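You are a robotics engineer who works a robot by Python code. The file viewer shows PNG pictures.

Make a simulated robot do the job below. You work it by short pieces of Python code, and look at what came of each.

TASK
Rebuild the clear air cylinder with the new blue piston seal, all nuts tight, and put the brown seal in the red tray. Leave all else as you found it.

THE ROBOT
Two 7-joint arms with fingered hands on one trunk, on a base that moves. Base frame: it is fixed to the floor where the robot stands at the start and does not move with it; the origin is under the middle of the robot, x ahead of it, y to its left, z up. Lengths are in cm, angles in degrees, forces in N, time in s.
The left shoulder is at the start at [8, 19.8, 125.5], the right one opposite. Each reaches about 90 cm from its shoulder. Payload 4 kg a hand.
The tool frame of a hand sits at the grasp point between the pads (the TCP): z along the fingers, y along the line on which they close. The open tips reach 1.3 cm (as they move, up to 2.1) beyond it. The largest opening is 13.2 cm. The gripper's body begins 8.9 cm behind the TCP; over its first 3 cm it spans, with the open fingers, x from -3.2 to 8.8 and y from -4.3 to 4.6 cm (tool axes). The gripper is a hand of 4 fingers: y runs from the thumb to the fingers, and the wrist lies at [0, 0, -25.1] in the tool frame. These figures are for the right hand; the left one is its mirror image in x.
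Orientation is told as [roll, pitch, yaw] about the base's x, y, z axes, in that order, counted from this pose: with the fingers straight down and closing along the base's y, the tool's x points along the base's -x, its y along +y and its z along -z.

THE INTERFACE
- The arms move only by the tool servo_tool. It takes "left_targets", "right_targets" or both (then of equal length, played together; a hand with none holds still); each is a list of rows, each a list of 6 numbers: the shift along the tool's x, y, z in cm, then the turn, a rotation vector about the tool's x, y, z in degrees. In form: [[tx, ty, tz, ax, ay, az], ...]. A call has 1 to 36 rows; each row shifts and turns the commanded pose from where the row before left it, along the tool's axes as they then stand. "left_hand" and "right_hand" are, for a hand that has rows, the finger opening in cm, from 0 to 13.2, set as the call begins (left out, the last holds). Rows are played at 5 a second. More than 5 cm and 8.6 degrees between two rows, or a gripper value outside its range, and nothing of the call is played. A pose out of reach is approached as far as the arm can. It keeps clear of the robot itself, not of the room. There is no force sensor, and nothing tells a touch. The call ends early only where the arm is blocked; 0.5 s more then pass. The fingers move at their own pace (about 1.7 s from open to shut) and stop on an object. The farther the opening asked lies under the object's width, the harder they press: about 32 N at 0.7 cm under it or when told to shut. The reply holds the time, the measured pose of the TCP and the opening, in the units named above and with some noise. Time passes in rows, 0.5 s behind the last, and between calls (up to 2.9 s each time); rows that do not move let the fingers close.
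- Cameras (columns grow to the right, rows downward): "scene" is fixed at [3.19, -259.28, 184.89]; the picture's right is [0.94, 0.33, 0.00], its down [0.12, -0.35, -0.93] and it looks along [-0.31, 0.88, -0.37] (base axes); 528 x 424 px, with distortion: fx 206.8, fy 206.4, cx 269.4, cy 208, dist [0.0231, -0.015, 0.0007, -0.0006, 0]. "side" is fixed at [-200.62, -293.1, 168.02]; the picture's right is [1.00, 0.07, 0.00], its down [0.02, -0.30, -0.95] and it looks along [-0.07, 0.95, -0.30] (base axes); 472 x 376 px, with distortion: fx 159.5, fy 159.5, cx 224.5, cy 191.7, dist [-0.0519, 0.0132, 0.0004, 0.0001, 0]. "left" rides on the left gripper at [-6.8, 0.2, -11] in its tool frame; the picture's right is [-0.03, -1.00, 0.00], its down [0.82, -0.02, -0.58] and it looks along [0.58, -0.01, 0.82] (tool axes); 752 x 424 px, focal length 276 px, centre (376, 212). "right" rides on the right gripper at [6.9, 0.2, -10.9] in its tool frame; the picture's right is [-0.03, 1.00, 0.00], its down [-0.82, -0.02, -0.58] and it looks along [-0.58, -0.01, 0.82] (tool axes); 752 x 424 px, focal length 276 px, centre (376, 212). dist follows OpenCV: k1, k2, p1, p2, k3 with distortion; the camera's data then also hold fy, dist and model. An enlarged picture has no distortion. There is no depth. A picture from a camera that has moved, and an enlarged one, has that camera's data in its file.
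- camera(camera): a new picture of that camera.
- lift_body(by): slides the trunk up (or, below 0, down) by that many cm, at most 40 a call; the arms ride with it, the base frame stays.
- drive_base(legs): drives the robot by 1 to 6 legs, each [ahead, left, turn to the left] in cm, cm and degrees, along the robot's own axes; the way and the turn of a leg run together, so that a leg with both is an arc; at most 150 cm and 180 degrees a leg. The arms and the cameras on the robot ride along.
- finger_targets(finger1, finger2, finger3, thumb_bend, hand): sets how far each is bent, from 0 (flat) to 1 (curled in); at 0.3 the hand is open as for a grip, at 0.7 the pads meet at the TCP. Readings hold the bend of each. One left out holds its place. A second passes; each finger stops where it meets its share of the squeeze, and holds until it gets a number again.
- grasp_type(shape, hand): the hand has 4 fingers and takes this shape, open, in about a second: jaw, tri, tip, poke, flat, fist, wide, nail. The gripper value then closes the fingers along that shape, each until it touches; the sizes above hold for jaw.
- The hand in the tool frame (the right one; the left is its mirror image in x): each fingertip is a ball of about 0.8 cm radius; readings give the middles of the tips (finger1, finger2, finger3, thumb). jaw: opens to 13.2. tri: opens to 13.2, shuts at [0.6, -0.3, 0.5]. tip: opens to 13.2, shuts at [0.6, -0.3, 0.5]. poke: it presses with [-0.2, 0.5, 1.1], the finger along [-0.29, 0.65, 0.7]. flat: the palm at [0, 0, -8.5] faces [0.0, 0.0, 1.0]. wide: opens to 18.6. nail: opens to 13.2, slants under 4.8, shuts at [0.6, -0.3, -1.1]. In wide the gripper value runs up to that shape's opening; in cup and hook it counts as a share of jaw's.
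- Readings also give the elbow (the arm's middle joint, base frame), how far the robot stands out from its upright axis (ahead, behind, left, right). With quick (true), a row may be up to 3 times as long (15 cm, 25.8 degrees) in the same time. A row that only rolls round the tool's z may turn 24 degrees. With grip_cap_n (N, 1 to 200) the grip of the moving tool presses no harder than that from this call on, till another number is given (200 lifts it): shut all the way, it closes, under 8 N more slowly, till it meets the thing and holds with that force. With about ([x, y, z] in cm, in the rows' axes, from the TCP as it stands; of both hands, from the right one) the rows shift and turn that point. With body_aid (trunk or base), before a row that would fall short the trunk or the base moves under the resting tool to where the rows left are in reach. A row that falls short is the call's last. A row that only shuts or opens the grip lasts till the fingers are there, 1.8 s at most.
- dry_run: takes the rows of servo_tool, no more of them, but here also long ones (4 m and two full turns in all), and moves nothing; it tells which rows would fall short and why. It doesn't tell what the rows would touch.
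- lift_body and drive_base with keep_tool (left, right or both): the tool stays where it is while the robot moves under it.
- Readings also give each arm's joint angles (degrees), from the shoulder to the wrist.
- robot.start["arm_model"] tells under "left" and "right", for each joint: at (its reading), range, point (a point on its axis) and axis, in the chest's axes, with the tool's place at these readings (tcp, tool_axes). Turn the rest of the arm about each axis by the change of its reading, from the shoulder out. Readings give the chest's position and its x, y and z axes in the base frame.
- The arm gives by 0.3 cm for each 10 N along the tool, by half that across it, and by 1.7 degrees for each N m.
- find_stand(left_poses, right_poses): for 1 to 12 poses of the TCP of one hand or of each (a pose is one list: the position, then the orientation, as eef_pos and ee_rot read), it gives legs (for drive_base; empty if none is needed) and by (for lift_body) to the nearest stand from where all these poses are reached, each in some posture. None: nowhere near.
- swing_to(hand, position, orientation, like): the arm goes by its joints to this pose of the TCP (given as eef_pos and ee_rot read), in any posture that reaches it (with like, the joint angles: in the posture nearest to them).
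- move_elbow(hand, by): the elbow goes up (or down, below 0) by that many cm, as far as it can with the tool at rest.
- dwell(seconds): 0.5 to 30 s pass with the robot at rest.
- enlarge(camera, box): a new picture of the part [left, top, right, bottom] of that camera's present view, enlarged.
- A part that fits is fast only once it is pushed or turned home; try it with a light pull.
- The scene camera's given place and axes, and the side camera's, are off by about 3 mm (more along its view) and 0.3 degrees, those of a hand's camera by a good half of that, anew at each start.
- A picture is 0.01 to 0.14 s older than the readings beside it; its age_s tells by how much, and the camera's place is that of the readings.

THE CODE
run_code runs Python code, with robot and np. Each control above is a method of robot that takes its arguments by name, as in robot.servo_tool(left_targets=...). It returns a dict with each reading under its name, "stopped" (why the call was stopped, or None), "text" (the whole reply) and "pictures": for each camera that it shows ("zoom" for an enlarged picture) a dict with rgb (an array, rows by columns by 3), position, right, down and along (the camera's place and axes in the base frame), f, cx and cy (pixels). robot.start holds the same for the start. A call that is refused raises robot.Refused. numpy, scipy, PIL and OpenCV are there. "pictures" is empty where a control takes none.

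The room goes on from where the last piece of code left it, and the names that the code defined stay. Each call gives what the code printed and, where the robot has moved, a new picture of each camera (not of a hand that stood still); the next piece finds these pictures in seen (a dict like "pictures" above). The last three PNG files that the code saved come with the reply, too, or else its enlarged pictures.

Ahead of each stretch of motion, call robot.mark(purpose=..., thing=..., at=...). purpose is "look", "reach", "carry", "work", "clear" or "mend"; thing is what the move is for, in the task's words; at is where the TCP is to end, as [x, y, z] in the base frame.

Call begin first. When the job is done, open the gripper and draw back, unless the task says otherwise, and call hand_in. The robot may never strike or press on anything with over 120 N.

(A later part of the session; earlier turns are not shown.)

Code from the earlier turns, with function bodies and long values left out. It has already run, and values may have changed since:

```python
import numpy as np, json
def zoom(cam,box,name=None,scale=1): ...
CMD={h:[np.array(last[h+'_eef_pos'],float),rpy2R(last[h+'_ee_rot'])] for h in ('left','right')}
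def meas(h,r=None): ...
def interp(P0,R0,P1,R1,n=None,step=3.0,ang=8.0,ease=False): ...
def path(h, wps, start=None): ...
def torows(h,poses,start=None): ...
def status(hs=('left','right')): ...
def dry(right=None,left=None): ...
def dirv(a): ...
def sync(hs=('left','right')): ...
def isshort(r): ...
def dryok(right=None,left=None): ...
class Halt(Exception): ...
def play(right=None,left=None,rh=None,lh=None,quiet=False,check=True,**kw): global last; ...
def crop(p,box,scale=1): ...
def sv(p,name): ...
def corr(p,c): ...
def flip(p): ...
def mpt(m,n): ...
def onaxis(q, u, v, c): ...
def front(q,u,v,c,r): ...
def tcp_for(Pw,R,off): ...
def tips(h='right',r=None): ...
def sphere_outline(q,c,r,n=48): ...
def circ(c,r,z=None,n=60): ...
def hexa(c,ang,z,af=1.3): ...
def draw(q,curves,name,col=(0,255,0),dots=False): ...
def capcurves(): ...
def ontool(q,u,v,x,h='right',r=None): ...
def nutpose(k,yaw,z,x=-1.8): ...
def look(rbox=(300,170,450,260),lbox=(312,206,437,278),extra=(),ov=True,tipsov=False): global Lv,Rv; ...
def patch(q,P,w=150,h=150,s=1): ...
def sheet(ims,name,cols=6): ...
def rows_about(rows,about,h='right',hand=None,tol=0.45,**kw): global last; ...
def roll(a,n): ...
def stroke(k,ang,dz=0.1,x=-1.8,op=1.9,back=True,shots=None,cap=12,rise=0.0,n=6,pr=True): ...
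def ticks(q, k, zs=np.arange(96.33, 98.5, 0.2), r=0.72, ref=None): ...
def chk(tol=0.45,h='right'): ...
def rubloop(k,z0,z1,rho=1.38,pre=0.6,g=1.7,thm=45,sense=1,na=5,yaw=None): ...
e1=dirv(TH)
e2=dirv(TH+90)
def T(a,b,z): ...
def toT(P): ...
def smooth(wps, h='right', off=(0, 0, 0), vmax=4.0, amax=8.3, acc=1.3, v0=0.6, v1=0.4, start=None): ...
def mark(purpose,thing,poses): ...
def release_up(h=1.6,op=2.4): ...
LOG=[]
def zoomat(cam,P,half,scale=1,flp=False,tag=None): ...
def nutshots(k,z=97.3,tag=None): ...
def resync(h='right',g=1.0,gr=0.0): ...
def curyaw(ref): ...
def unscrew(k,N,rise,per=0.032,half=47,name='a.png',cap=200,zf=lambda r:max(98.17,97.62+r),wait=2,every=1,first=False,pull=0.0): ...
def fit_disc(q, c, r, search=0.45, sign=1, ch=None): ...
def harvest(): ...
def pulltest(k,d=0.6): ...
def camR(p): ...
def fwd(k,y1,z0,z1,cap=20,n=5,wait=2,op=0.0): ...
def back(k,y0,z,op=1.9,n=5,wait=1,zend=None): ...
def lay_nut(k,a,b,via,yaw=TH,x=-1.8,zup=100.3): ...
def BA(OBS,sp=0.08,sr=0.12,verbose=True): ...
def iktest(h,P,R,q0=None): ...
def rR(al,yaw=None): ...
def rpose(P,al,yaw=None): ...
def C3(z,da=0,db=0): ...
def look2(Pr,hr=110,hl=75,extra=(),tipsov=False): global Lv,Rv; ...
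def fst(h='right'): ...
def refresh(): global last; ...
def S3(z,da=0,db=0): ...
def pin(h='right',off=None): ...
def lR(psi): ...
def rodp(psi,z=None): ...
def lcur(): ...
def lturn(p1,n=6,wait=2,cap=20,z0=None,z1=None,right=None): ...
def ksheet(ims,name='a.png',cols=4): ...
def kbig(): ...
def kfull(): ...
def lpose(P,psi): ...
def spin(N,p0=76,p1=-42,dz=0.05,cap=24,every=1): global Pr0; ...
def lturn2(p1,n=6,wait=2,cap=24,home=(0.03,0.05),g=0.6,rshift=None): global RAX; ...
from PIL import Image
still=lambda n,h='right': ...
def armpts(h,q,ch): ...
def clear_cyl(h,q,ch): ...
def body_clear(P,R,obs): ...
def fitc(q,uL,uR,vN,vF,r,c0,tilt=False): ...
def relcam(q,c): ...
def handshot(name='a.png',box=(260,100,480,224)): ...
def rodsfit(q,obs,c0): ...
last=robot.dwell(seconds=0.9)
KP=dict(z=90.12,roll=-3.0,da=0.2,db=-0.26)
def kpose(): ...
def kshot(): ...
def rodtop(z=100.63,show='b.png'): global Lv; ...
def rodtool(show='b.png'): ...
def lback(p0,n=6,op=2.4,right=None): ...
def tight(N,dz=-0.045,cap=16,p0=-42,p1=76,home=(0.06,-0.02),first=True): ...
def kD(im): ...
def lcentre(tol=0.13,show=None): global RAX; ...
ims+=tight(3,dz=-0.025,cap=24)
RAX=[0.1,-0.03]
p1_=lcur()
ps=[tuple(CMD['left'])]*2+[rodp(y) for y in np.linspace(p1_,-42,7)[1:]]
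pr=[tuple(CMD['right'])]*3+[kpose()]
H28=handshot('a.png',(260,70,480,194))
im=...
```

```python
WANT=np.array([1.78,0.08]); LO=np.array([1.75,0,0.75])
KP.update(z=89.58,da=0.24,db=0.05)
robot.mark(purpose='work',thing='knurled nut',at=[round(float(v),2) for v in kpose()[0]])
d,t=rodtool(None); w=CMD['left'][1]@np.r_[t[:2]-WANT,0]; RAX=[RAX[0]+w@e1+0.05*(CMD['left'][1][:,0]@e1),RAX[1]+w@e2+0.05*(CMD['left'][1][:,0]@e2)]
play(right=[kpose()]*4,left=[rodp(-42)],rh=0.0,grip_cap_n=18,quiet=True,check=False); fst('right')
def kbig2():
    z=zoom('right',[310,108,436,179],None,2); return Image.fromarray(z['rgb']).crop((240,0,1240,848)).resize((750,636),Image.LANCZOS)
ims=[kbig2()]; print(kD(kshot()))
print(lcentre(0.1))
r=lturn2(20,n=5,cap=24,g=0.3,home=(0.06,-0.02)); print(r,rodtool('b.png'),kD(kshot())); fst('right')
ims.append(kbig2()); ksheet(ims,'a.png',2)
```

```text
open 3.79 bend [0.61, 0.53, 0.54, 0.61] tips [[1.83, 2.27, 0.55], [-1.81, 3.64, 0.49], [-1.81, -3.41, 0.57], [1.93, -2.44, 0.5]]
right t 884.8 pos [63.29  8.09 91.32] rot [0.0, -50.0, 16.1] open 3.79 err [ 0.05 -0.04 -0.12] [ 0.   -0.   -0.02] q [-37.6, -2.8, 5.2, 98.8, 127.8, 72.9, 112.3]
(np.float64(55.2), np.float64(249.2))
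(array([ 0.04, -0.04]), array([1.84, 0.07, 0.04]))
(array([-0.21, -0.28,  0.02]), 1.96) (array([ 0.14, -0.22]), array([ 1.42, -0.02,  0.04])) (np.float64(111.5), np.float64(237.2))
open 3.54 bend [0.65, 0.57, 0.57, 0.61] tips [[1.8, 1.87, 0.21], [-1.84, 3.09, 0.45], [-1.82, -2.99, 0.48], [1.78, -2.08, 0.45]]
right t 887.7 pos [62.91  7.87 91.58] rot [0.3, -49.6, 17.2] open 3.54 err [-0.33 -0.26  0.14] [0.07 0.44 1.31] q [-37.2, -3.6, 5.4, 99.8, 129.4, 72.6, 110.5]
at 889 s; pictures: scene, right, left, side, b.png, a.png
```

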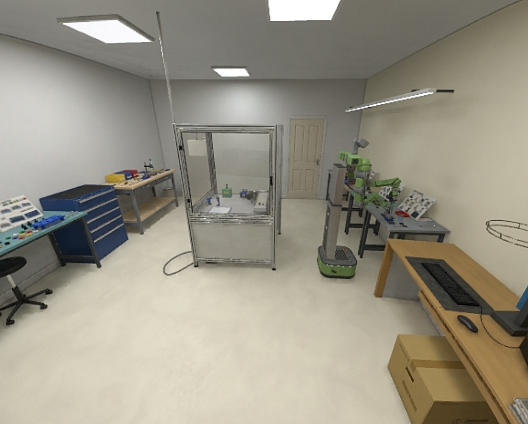

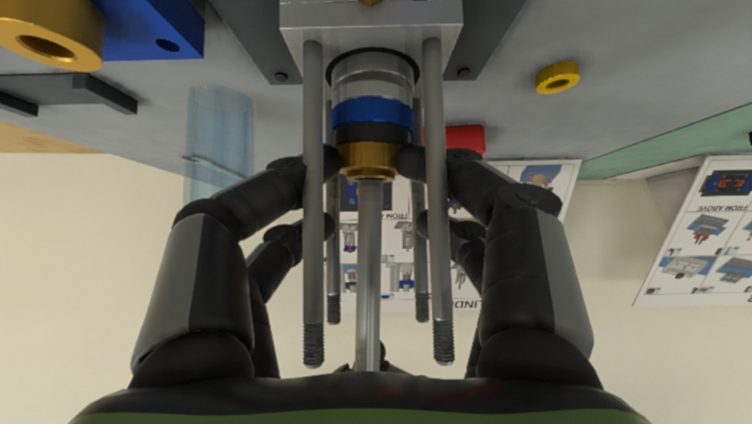

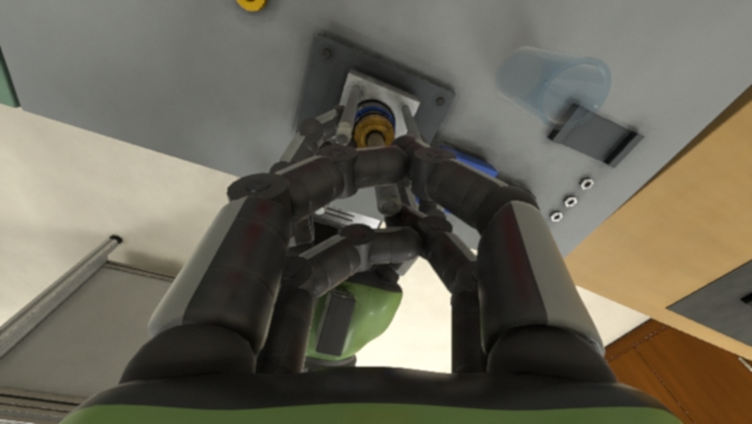

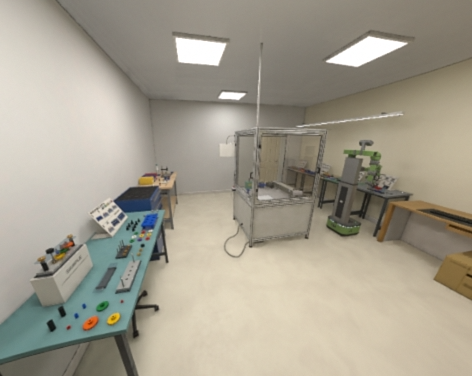

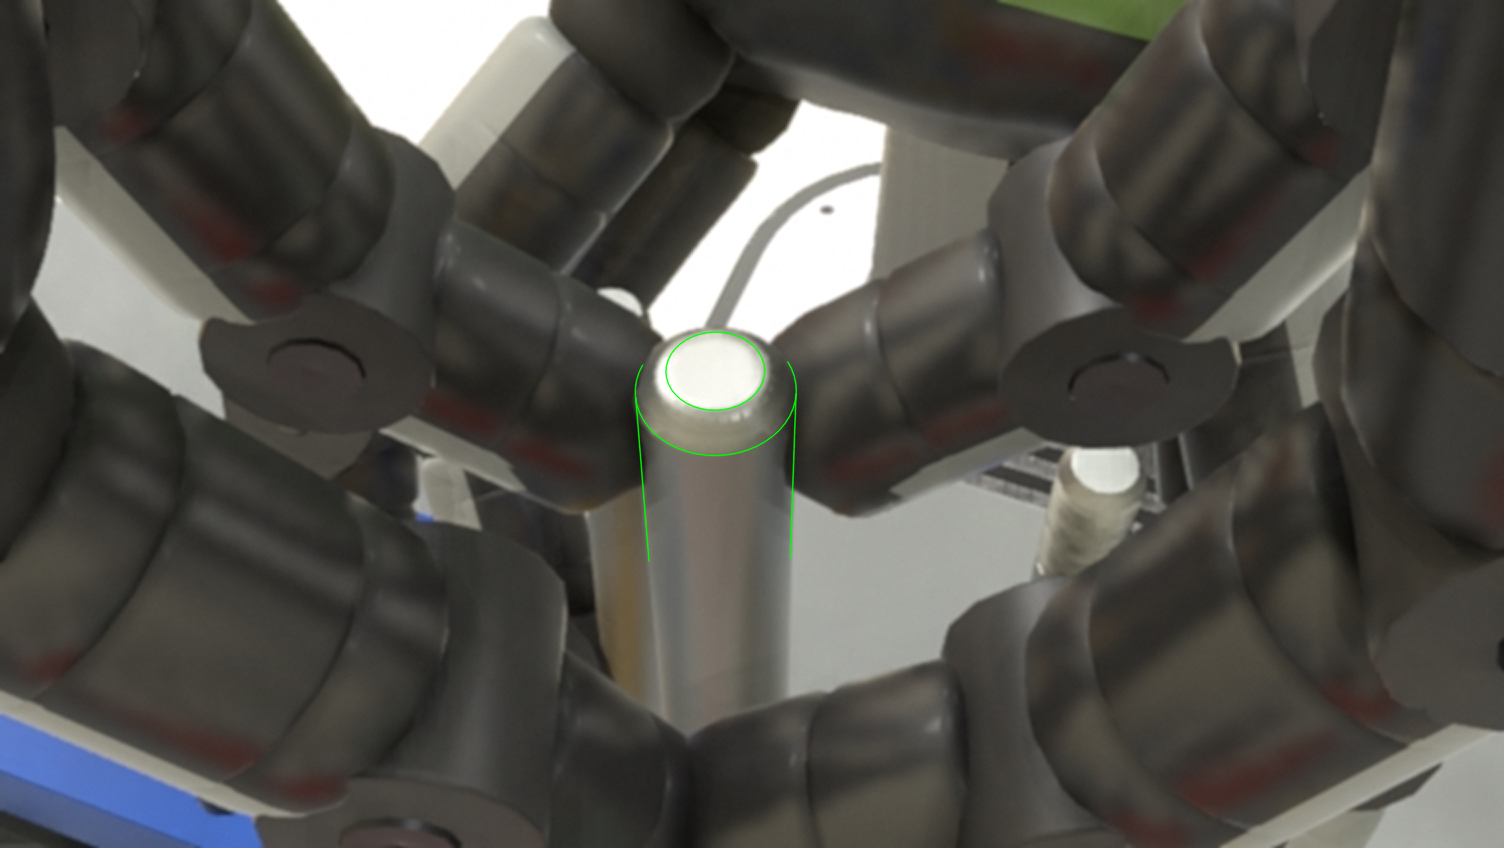

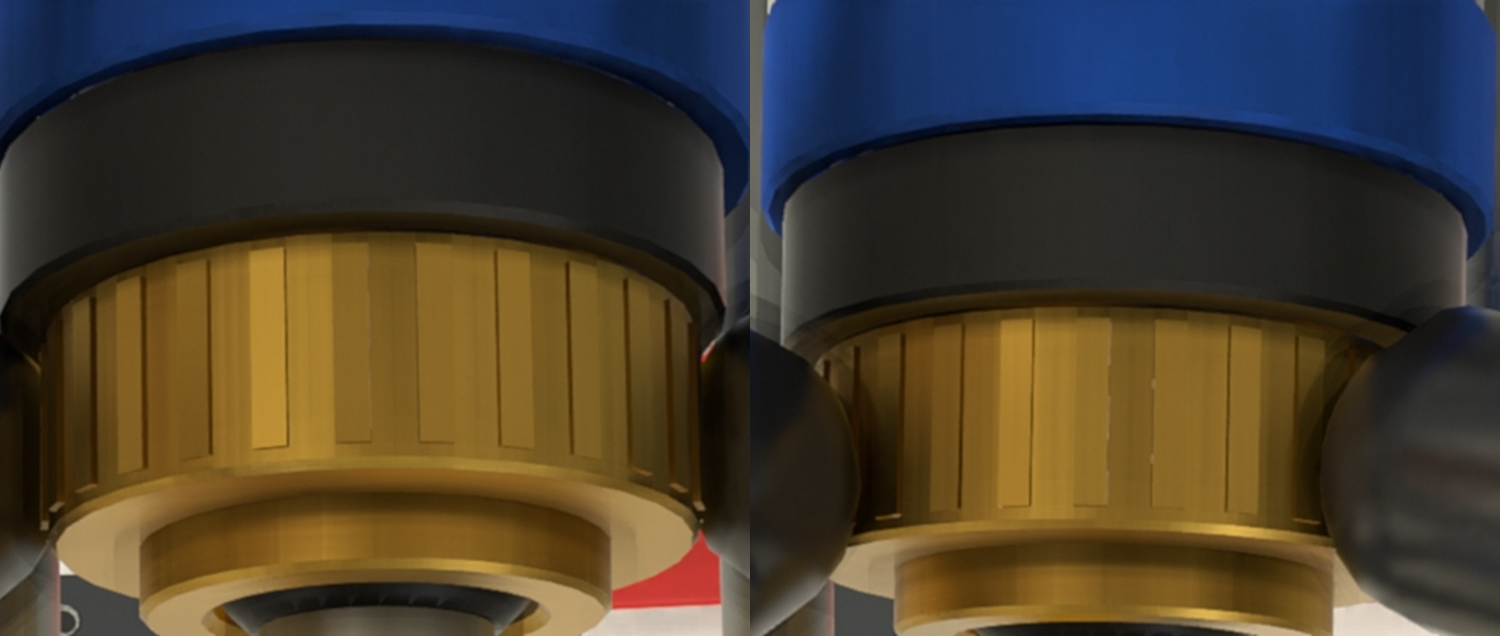

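```python
H29=handshot('c.png',(260,60,480,184))
robot.mark(purpose='clear',thing='knurled nut',at=[round(float(v),2) for v in kpose()[0]])
play(right=[kpose()]*2,rh=5.6,quiet=True,check=False); fst('right'); fst('left')
H30=handshot('a.png',(260,70,480,194)); print(kD(kshot()))
z=zoom('right',[310,128,436,199],'b.png',2)
```

```text
open 5.67 bend [0.53, 0.53, 0.53, 0.53] tips [[1.82, 3.64, 0.5], [-1.8, 3.62, 0.52], [-1.74, -3.57, 0.47], [1.71, -3.56, 0.49]]
right t 891.1 pos [63.29  8.05 91.17] rot [0.0, -49.8, 16.0] open 5.67 err [ 0.05 -0.08 -0.27] [-0.06  0.19 -0.12] q [-37.5, -2.7, 5.1, 98.6, 127.8, 72.8, 112.4]
open 0.0 bend [0.75, 0.84, 0.69, 0.7] tips [[-1.76, -0.12, 0.01], [1.76, -1.42, -1.27], [1.82, -1.01, 0.51], [-1.8, -0.47, 0.43]]
left t 891.1 pos [ 64.     8.71 100.66] rot [0.0, 0.0, 36.0] open 0.0 err [-0.   -0.11  0.01] [ 0.    0.   -0.12] q [-21.2, 10.0, 65.9, 29.1, 131.3, 132.5, -97.6]
(np.float64(59.2), np.float64(250.4))
at 891 s; pictures: scene, right, side, c.png, a.png, b.png
```

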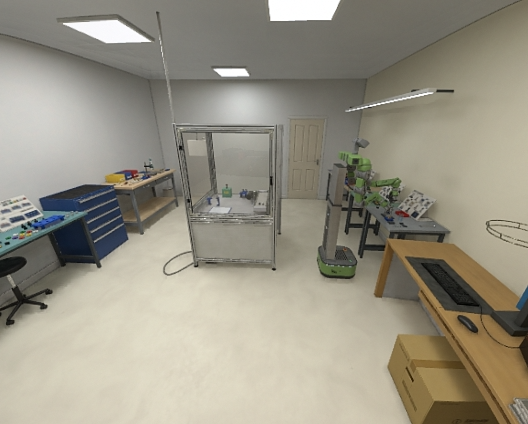

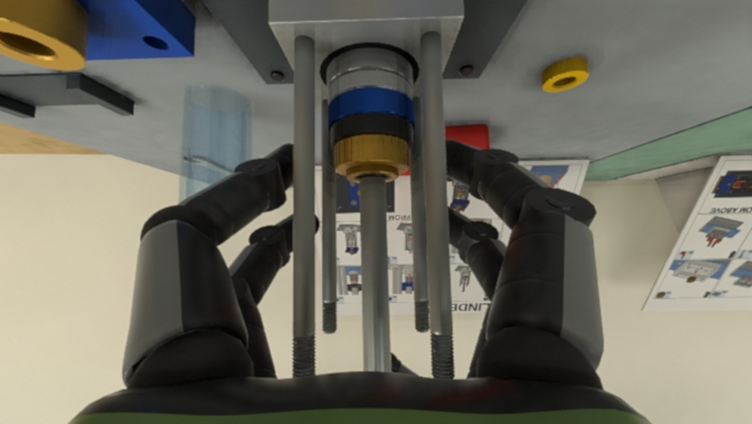

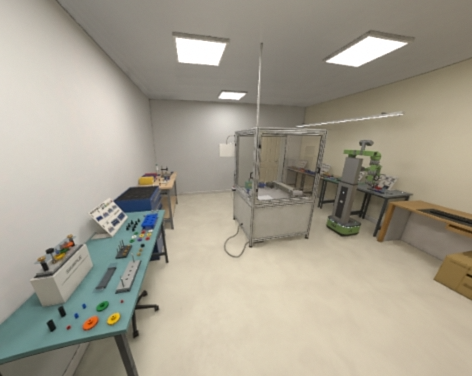

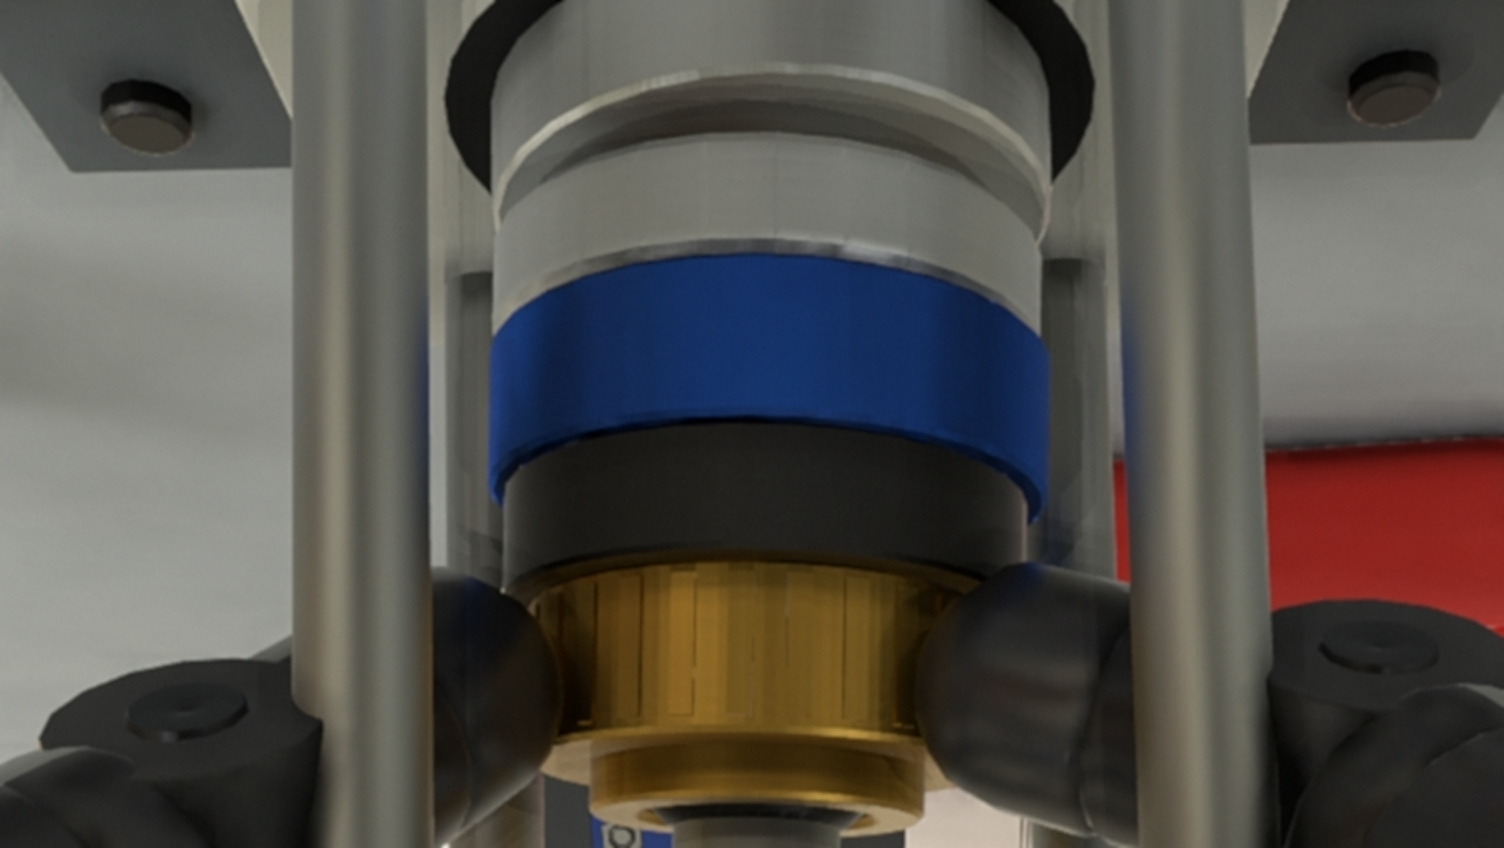

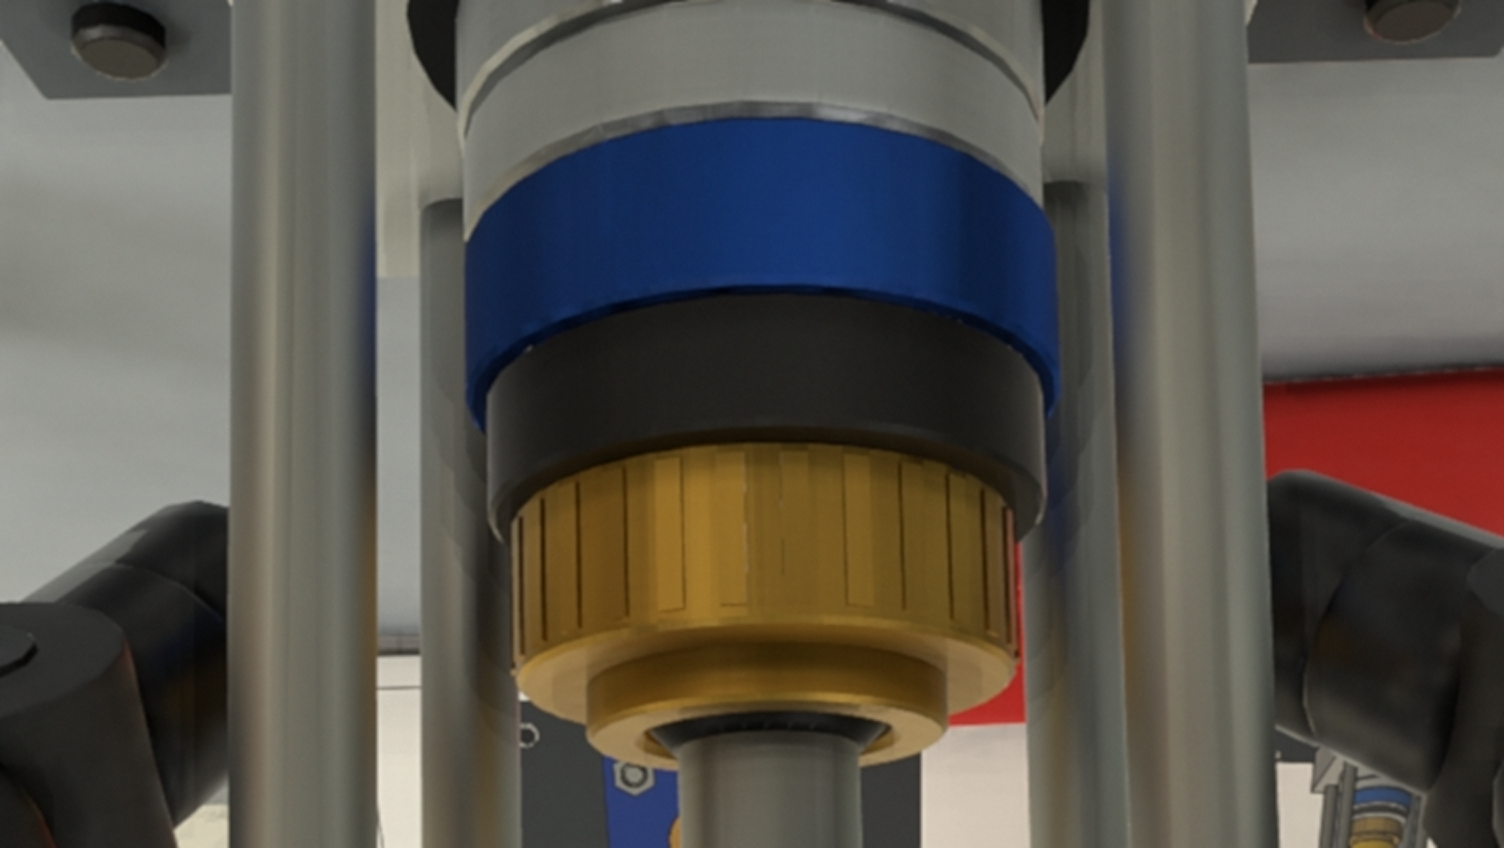

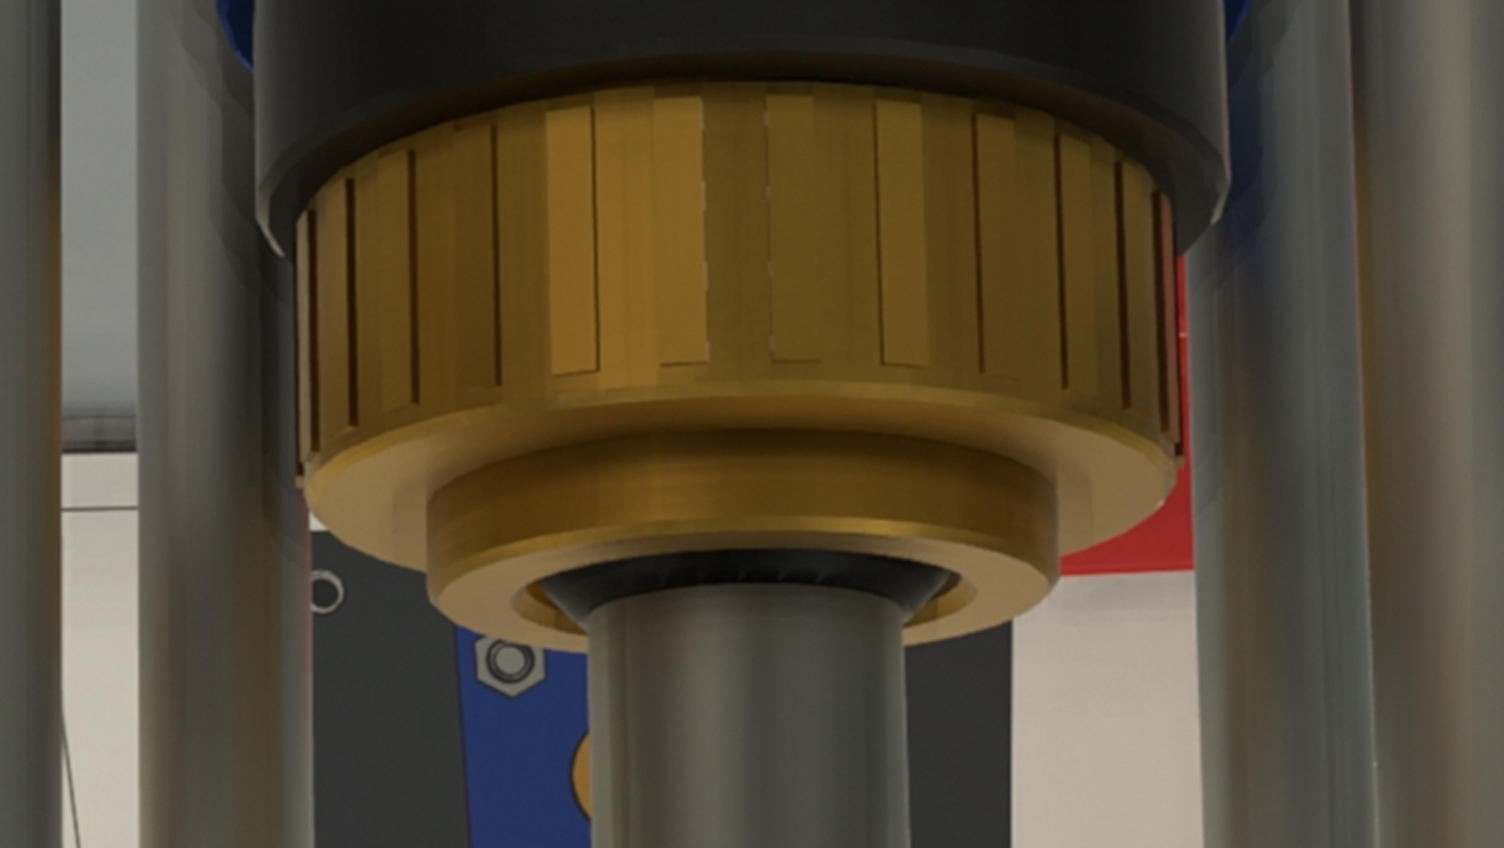

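```python
RAX=[0.08,-0.03]
KP.update(z=89.5,da=0.31,db=0.08)
robot.mark(purpose='work',thing='knurled nut',at=[round(float(v),2) for v in kpose()[0]])
p1_=lcur(); ps=[tuple(CMD['left'])]*3+[rodp(y) for y in np.linspace(p1_,-10,4)[1:]]
play(left=ps,right=[kpose()],lh=2.6,quick=True,quiet=True,check=False)
print(lcentre(0.08,'b.png')); fst('left')
H31=handshot('a.png',(260,70,480,194))
```

```text
(array([0.07, 0.05]), array([1.83, 0.01, 0.04]))
open 2.52 bend [0.62, 0.62, 0.62, 0.62] tips [[-1.81, 1.9, 0.49], [1.76, 2.18, 0.57], [1.84, -2.08, 0.52], [-1.7, -2.12, 0.46]]
left t 893.1 pos [ 64.39   8.12 100.73] rot [0.0, 0.2, 6.2] open 2.52 err [ 0.01 -0.14  0.08] [-0.02  0.2   0.08] q [-21.8, 11.3, 68.2, 23.4, 133.4, 129.3, -124.5]
at 893 s; pictures: scene, left, side, b.png, a.png
```

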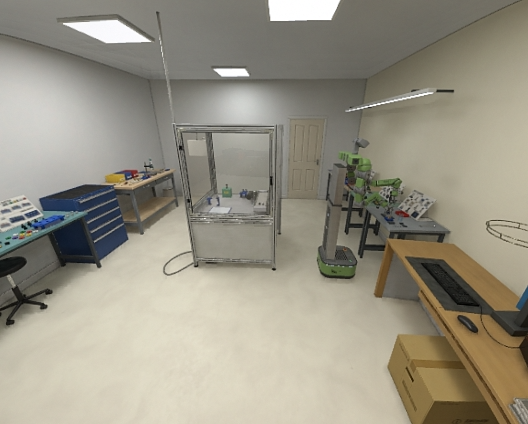

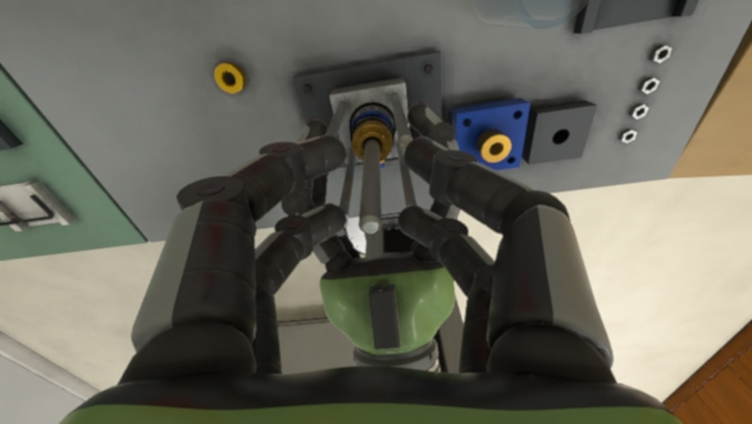

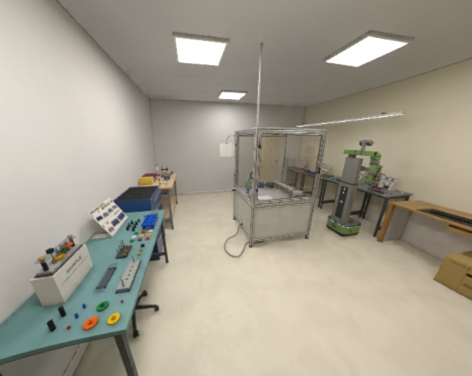

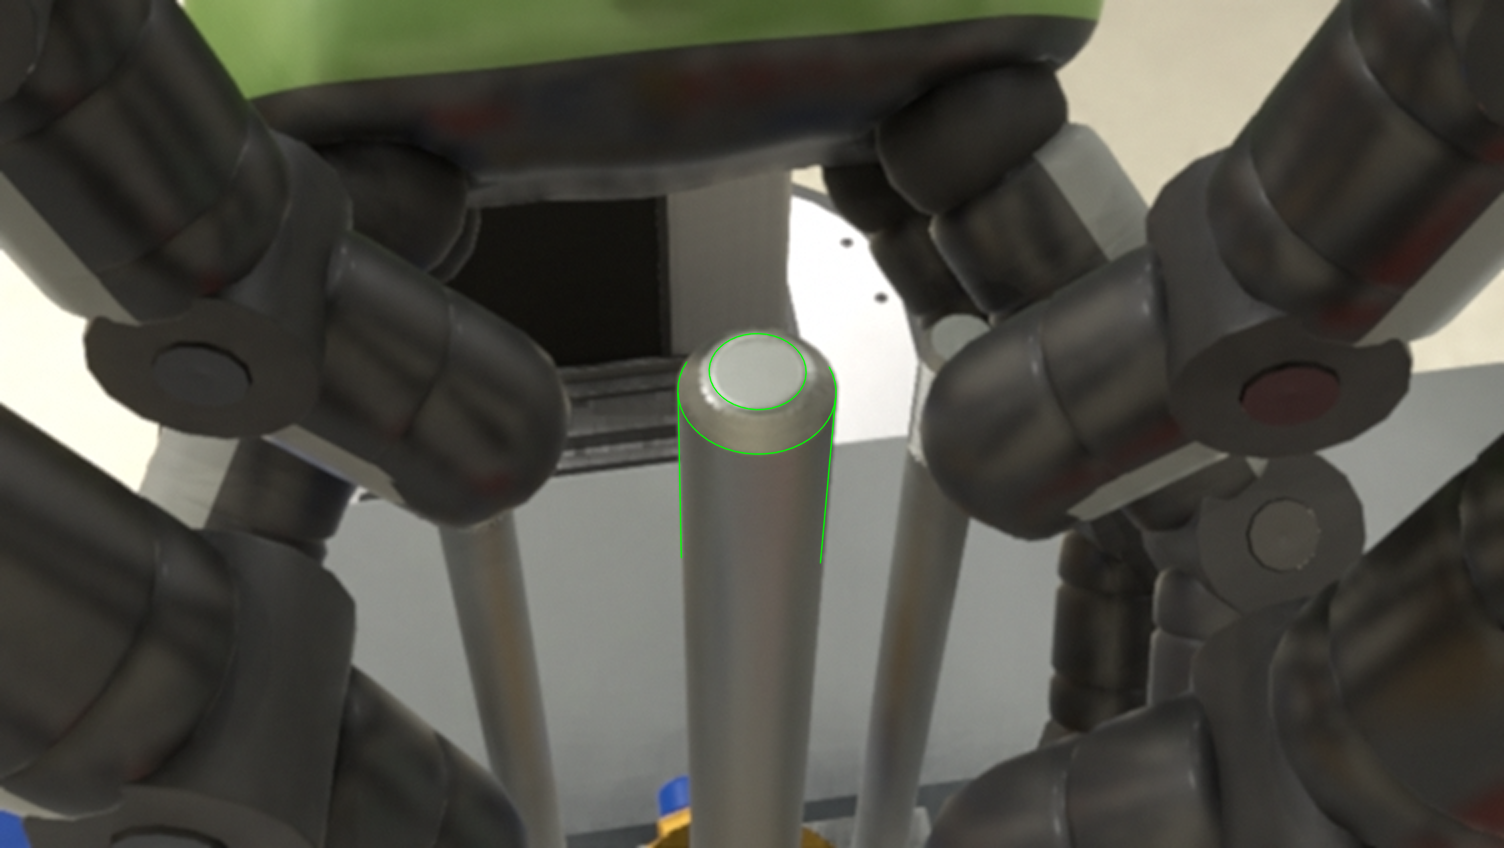

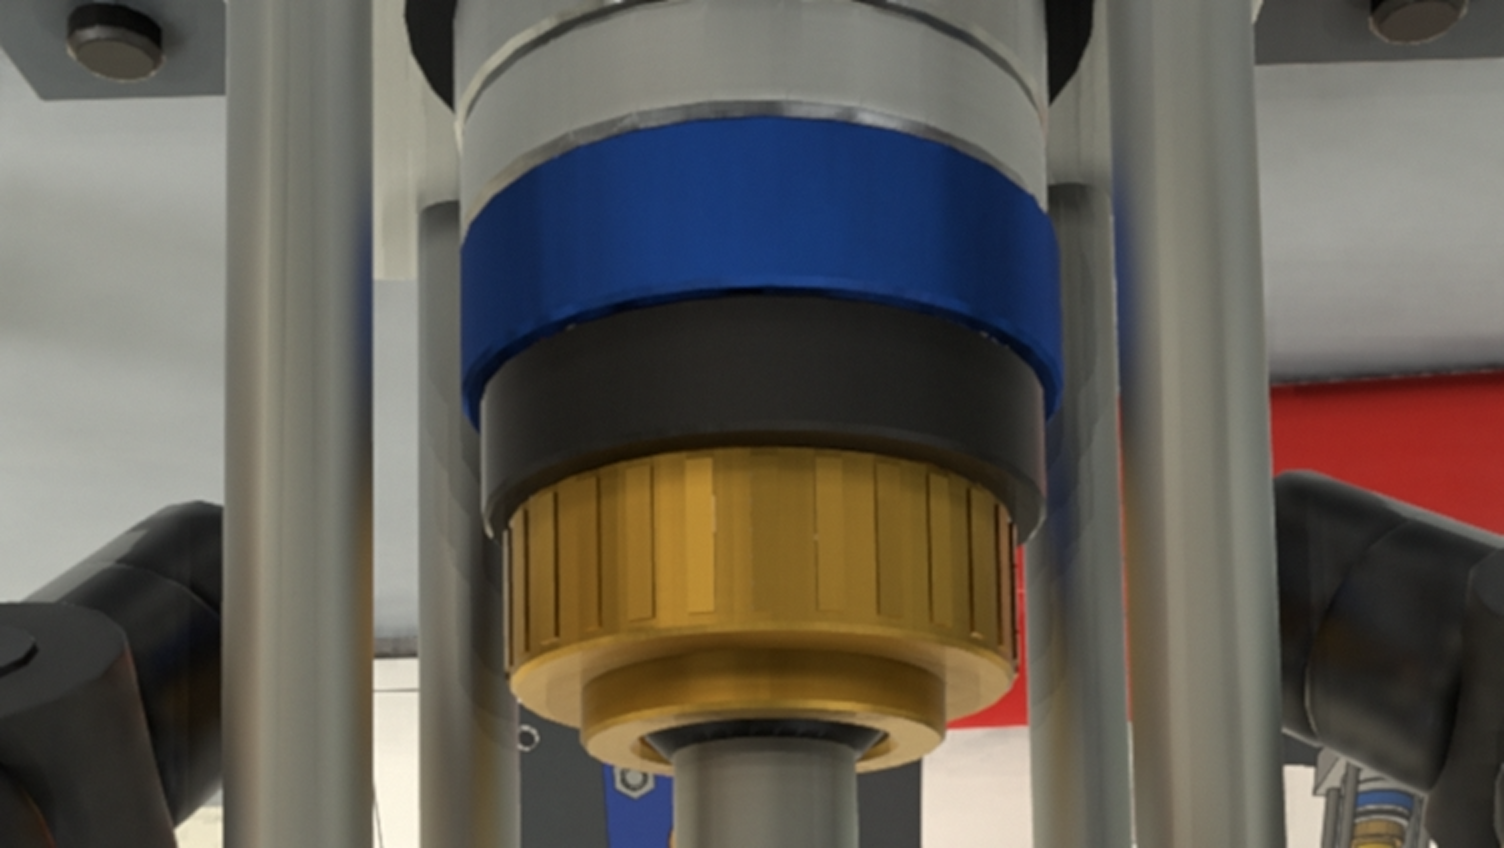

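```python
KP.update(z=89.45)
play(right=[kpose()]*3,rh=0.0,grip_cap_n=18,quiet=True,check=False)
play(left=[rodp(-10)]*2,lh=0.0,grip_cap_n=200,quiet=True,check=False)
def kz():
    return zoom('right',[310,118,436,189],None,2)['rgb']
Z=[kz()]; info=[]
for y in np.arange(-6,23,4):
    play(left=[rodp(y)],quiet=True,check=False); Z.append(kz())
    ft=last['left_fingertips']; fr=last['right_fingertips']; g=ft[1][1]-ft[2][1]
    print(y,round(g,2),last['left_ee_rot'][2],last['right_ee_rot'],fr[0],fr[3],(meas('right')[0]-CMD['right'][0]).round(2))
    if g<1.5: break
S=np.vstack([z[270:350,200:1300] for z in Z]); Image.fromarray(S).save('a.png')
S=np.vstack([z[640:740,450:1050] for z in Z]); Image.fromarray(np.clip(S.astype(float)**0.75*4.5,0,255).astype(np.uint8)).save('c.png')
Image.fromarray(Z[-1]).save('b.png')
```

```text
-6 0.56 10.3 [0.3, -50.6, 17.0] [1.85, 1.58, 0.29] [1.78, -1.97, 0.28] [-0.38 -0.22  0.27]
at 899 s; pictures: scene, right, left, side, a.png, c.png, b.png
```

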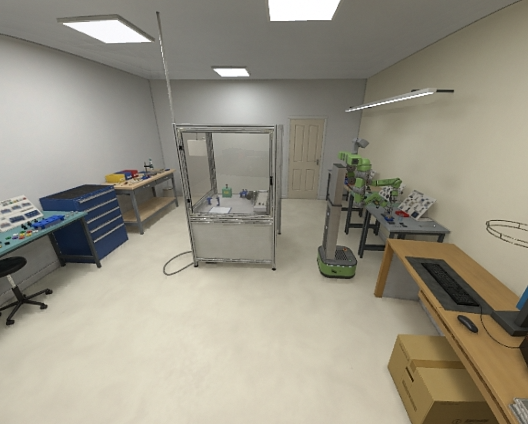

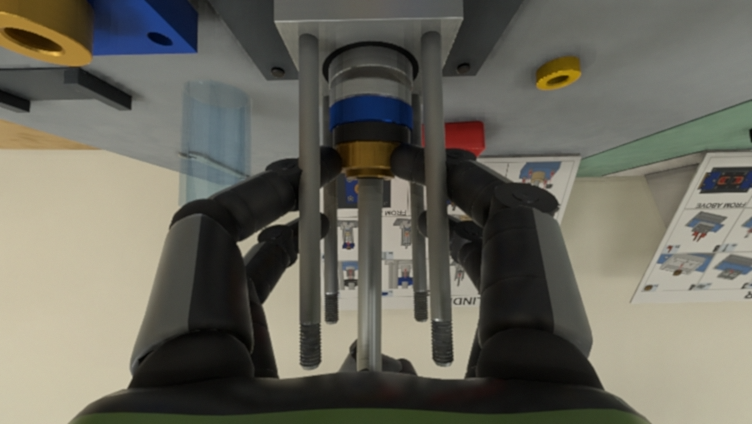

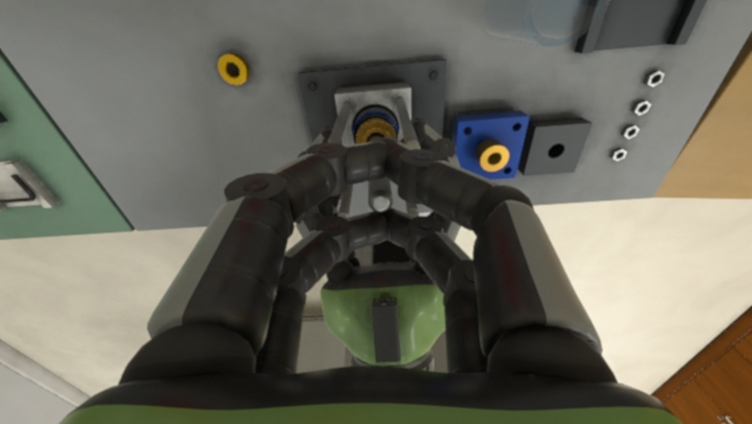

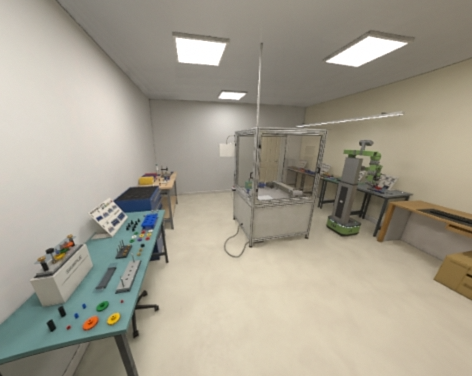

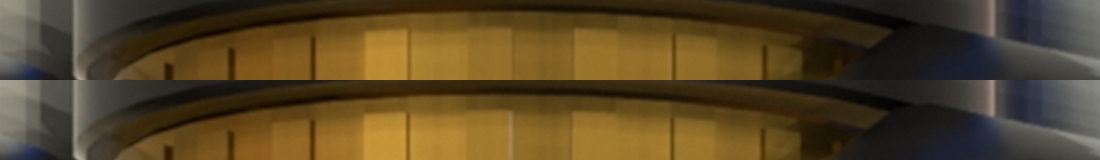

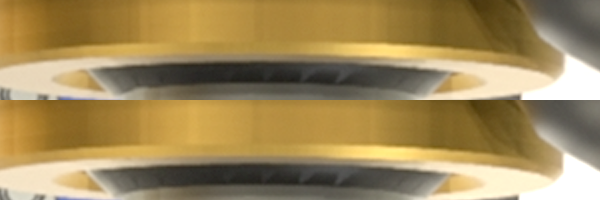

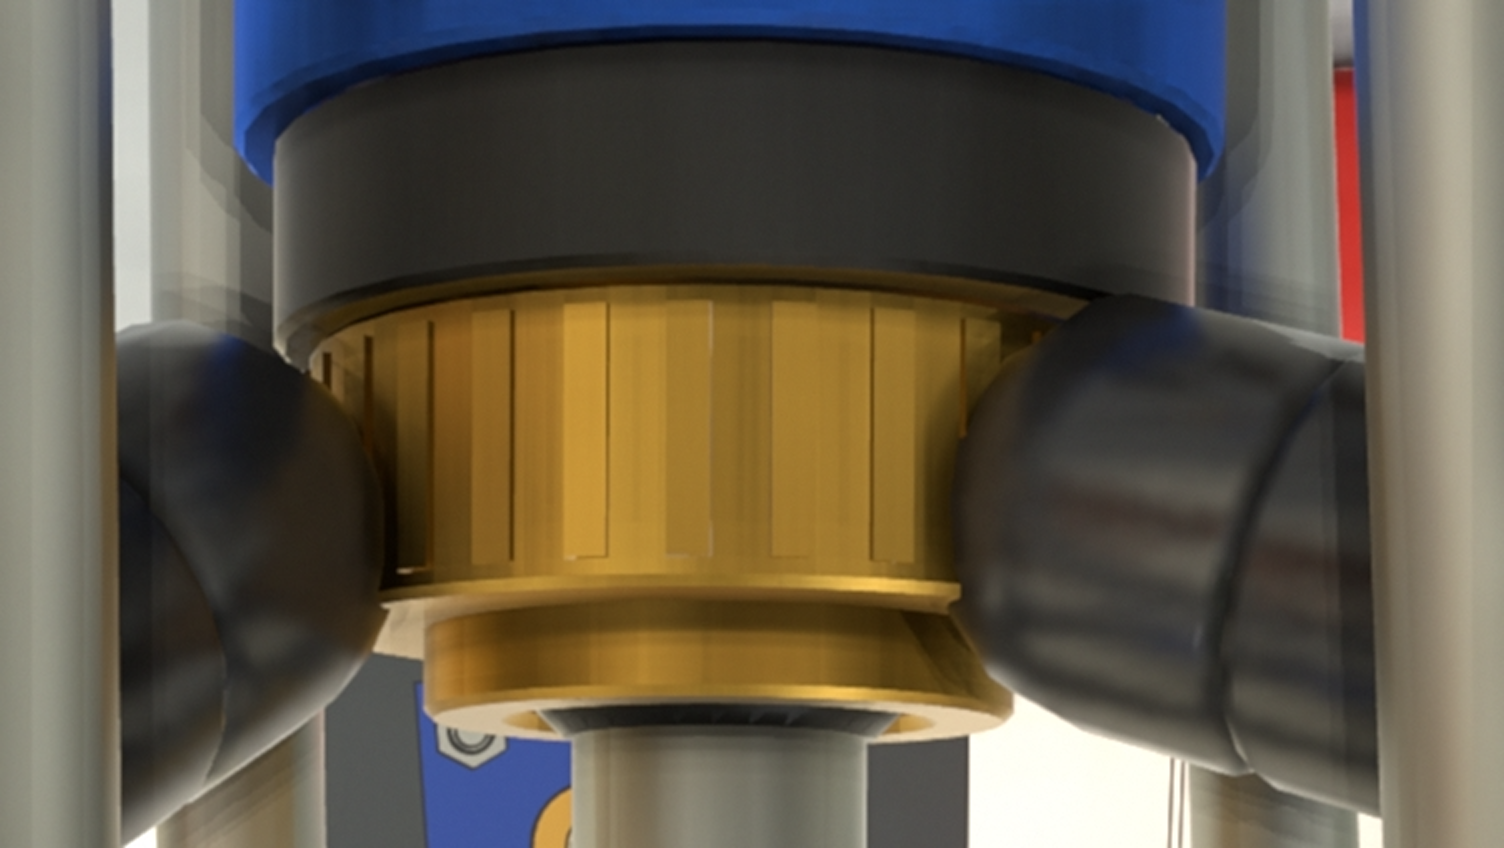

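```python
robot.mark(purpose='mend',thing='knurled nut',at=[round(float(v),2) for v in kpose()[0]])
play(left=[tuple(CMD['left'])]*2+[rodp(-10)],right=[kpose()],lh=2.6,rh=5.6,quiet=True,check=False)
print(lcentre(0.08,'b.png')); fst('right')
H32=handshot('a.png',(260,70,480,194))
```

```text
(array([ 0.18, -0.02]), array([1.86, 0.2 , 0.04]))
open 5.5 bend [0.53, 0.53, 0.53, 0.54] tips [[1.8, 3.54, 0.56], [-1.74, 3.59, 0.54], [-1.83, -3.69, 0.52], [1.82, -3.45, 0.62]]
right t 902.8 pos [63.35  8.13 91.16] rot [-0.1, -49.8, 16.1] open 5.5 err [ 0.05 -0.05 -0.15] [-0.12  0.17 -0.1 ] q [-37.5, -2.4, 4.8, 98.6, 127.9, 72.7, 112.4]
at 903 s; pictures: scene, right, left, side, b.png, a.png
```

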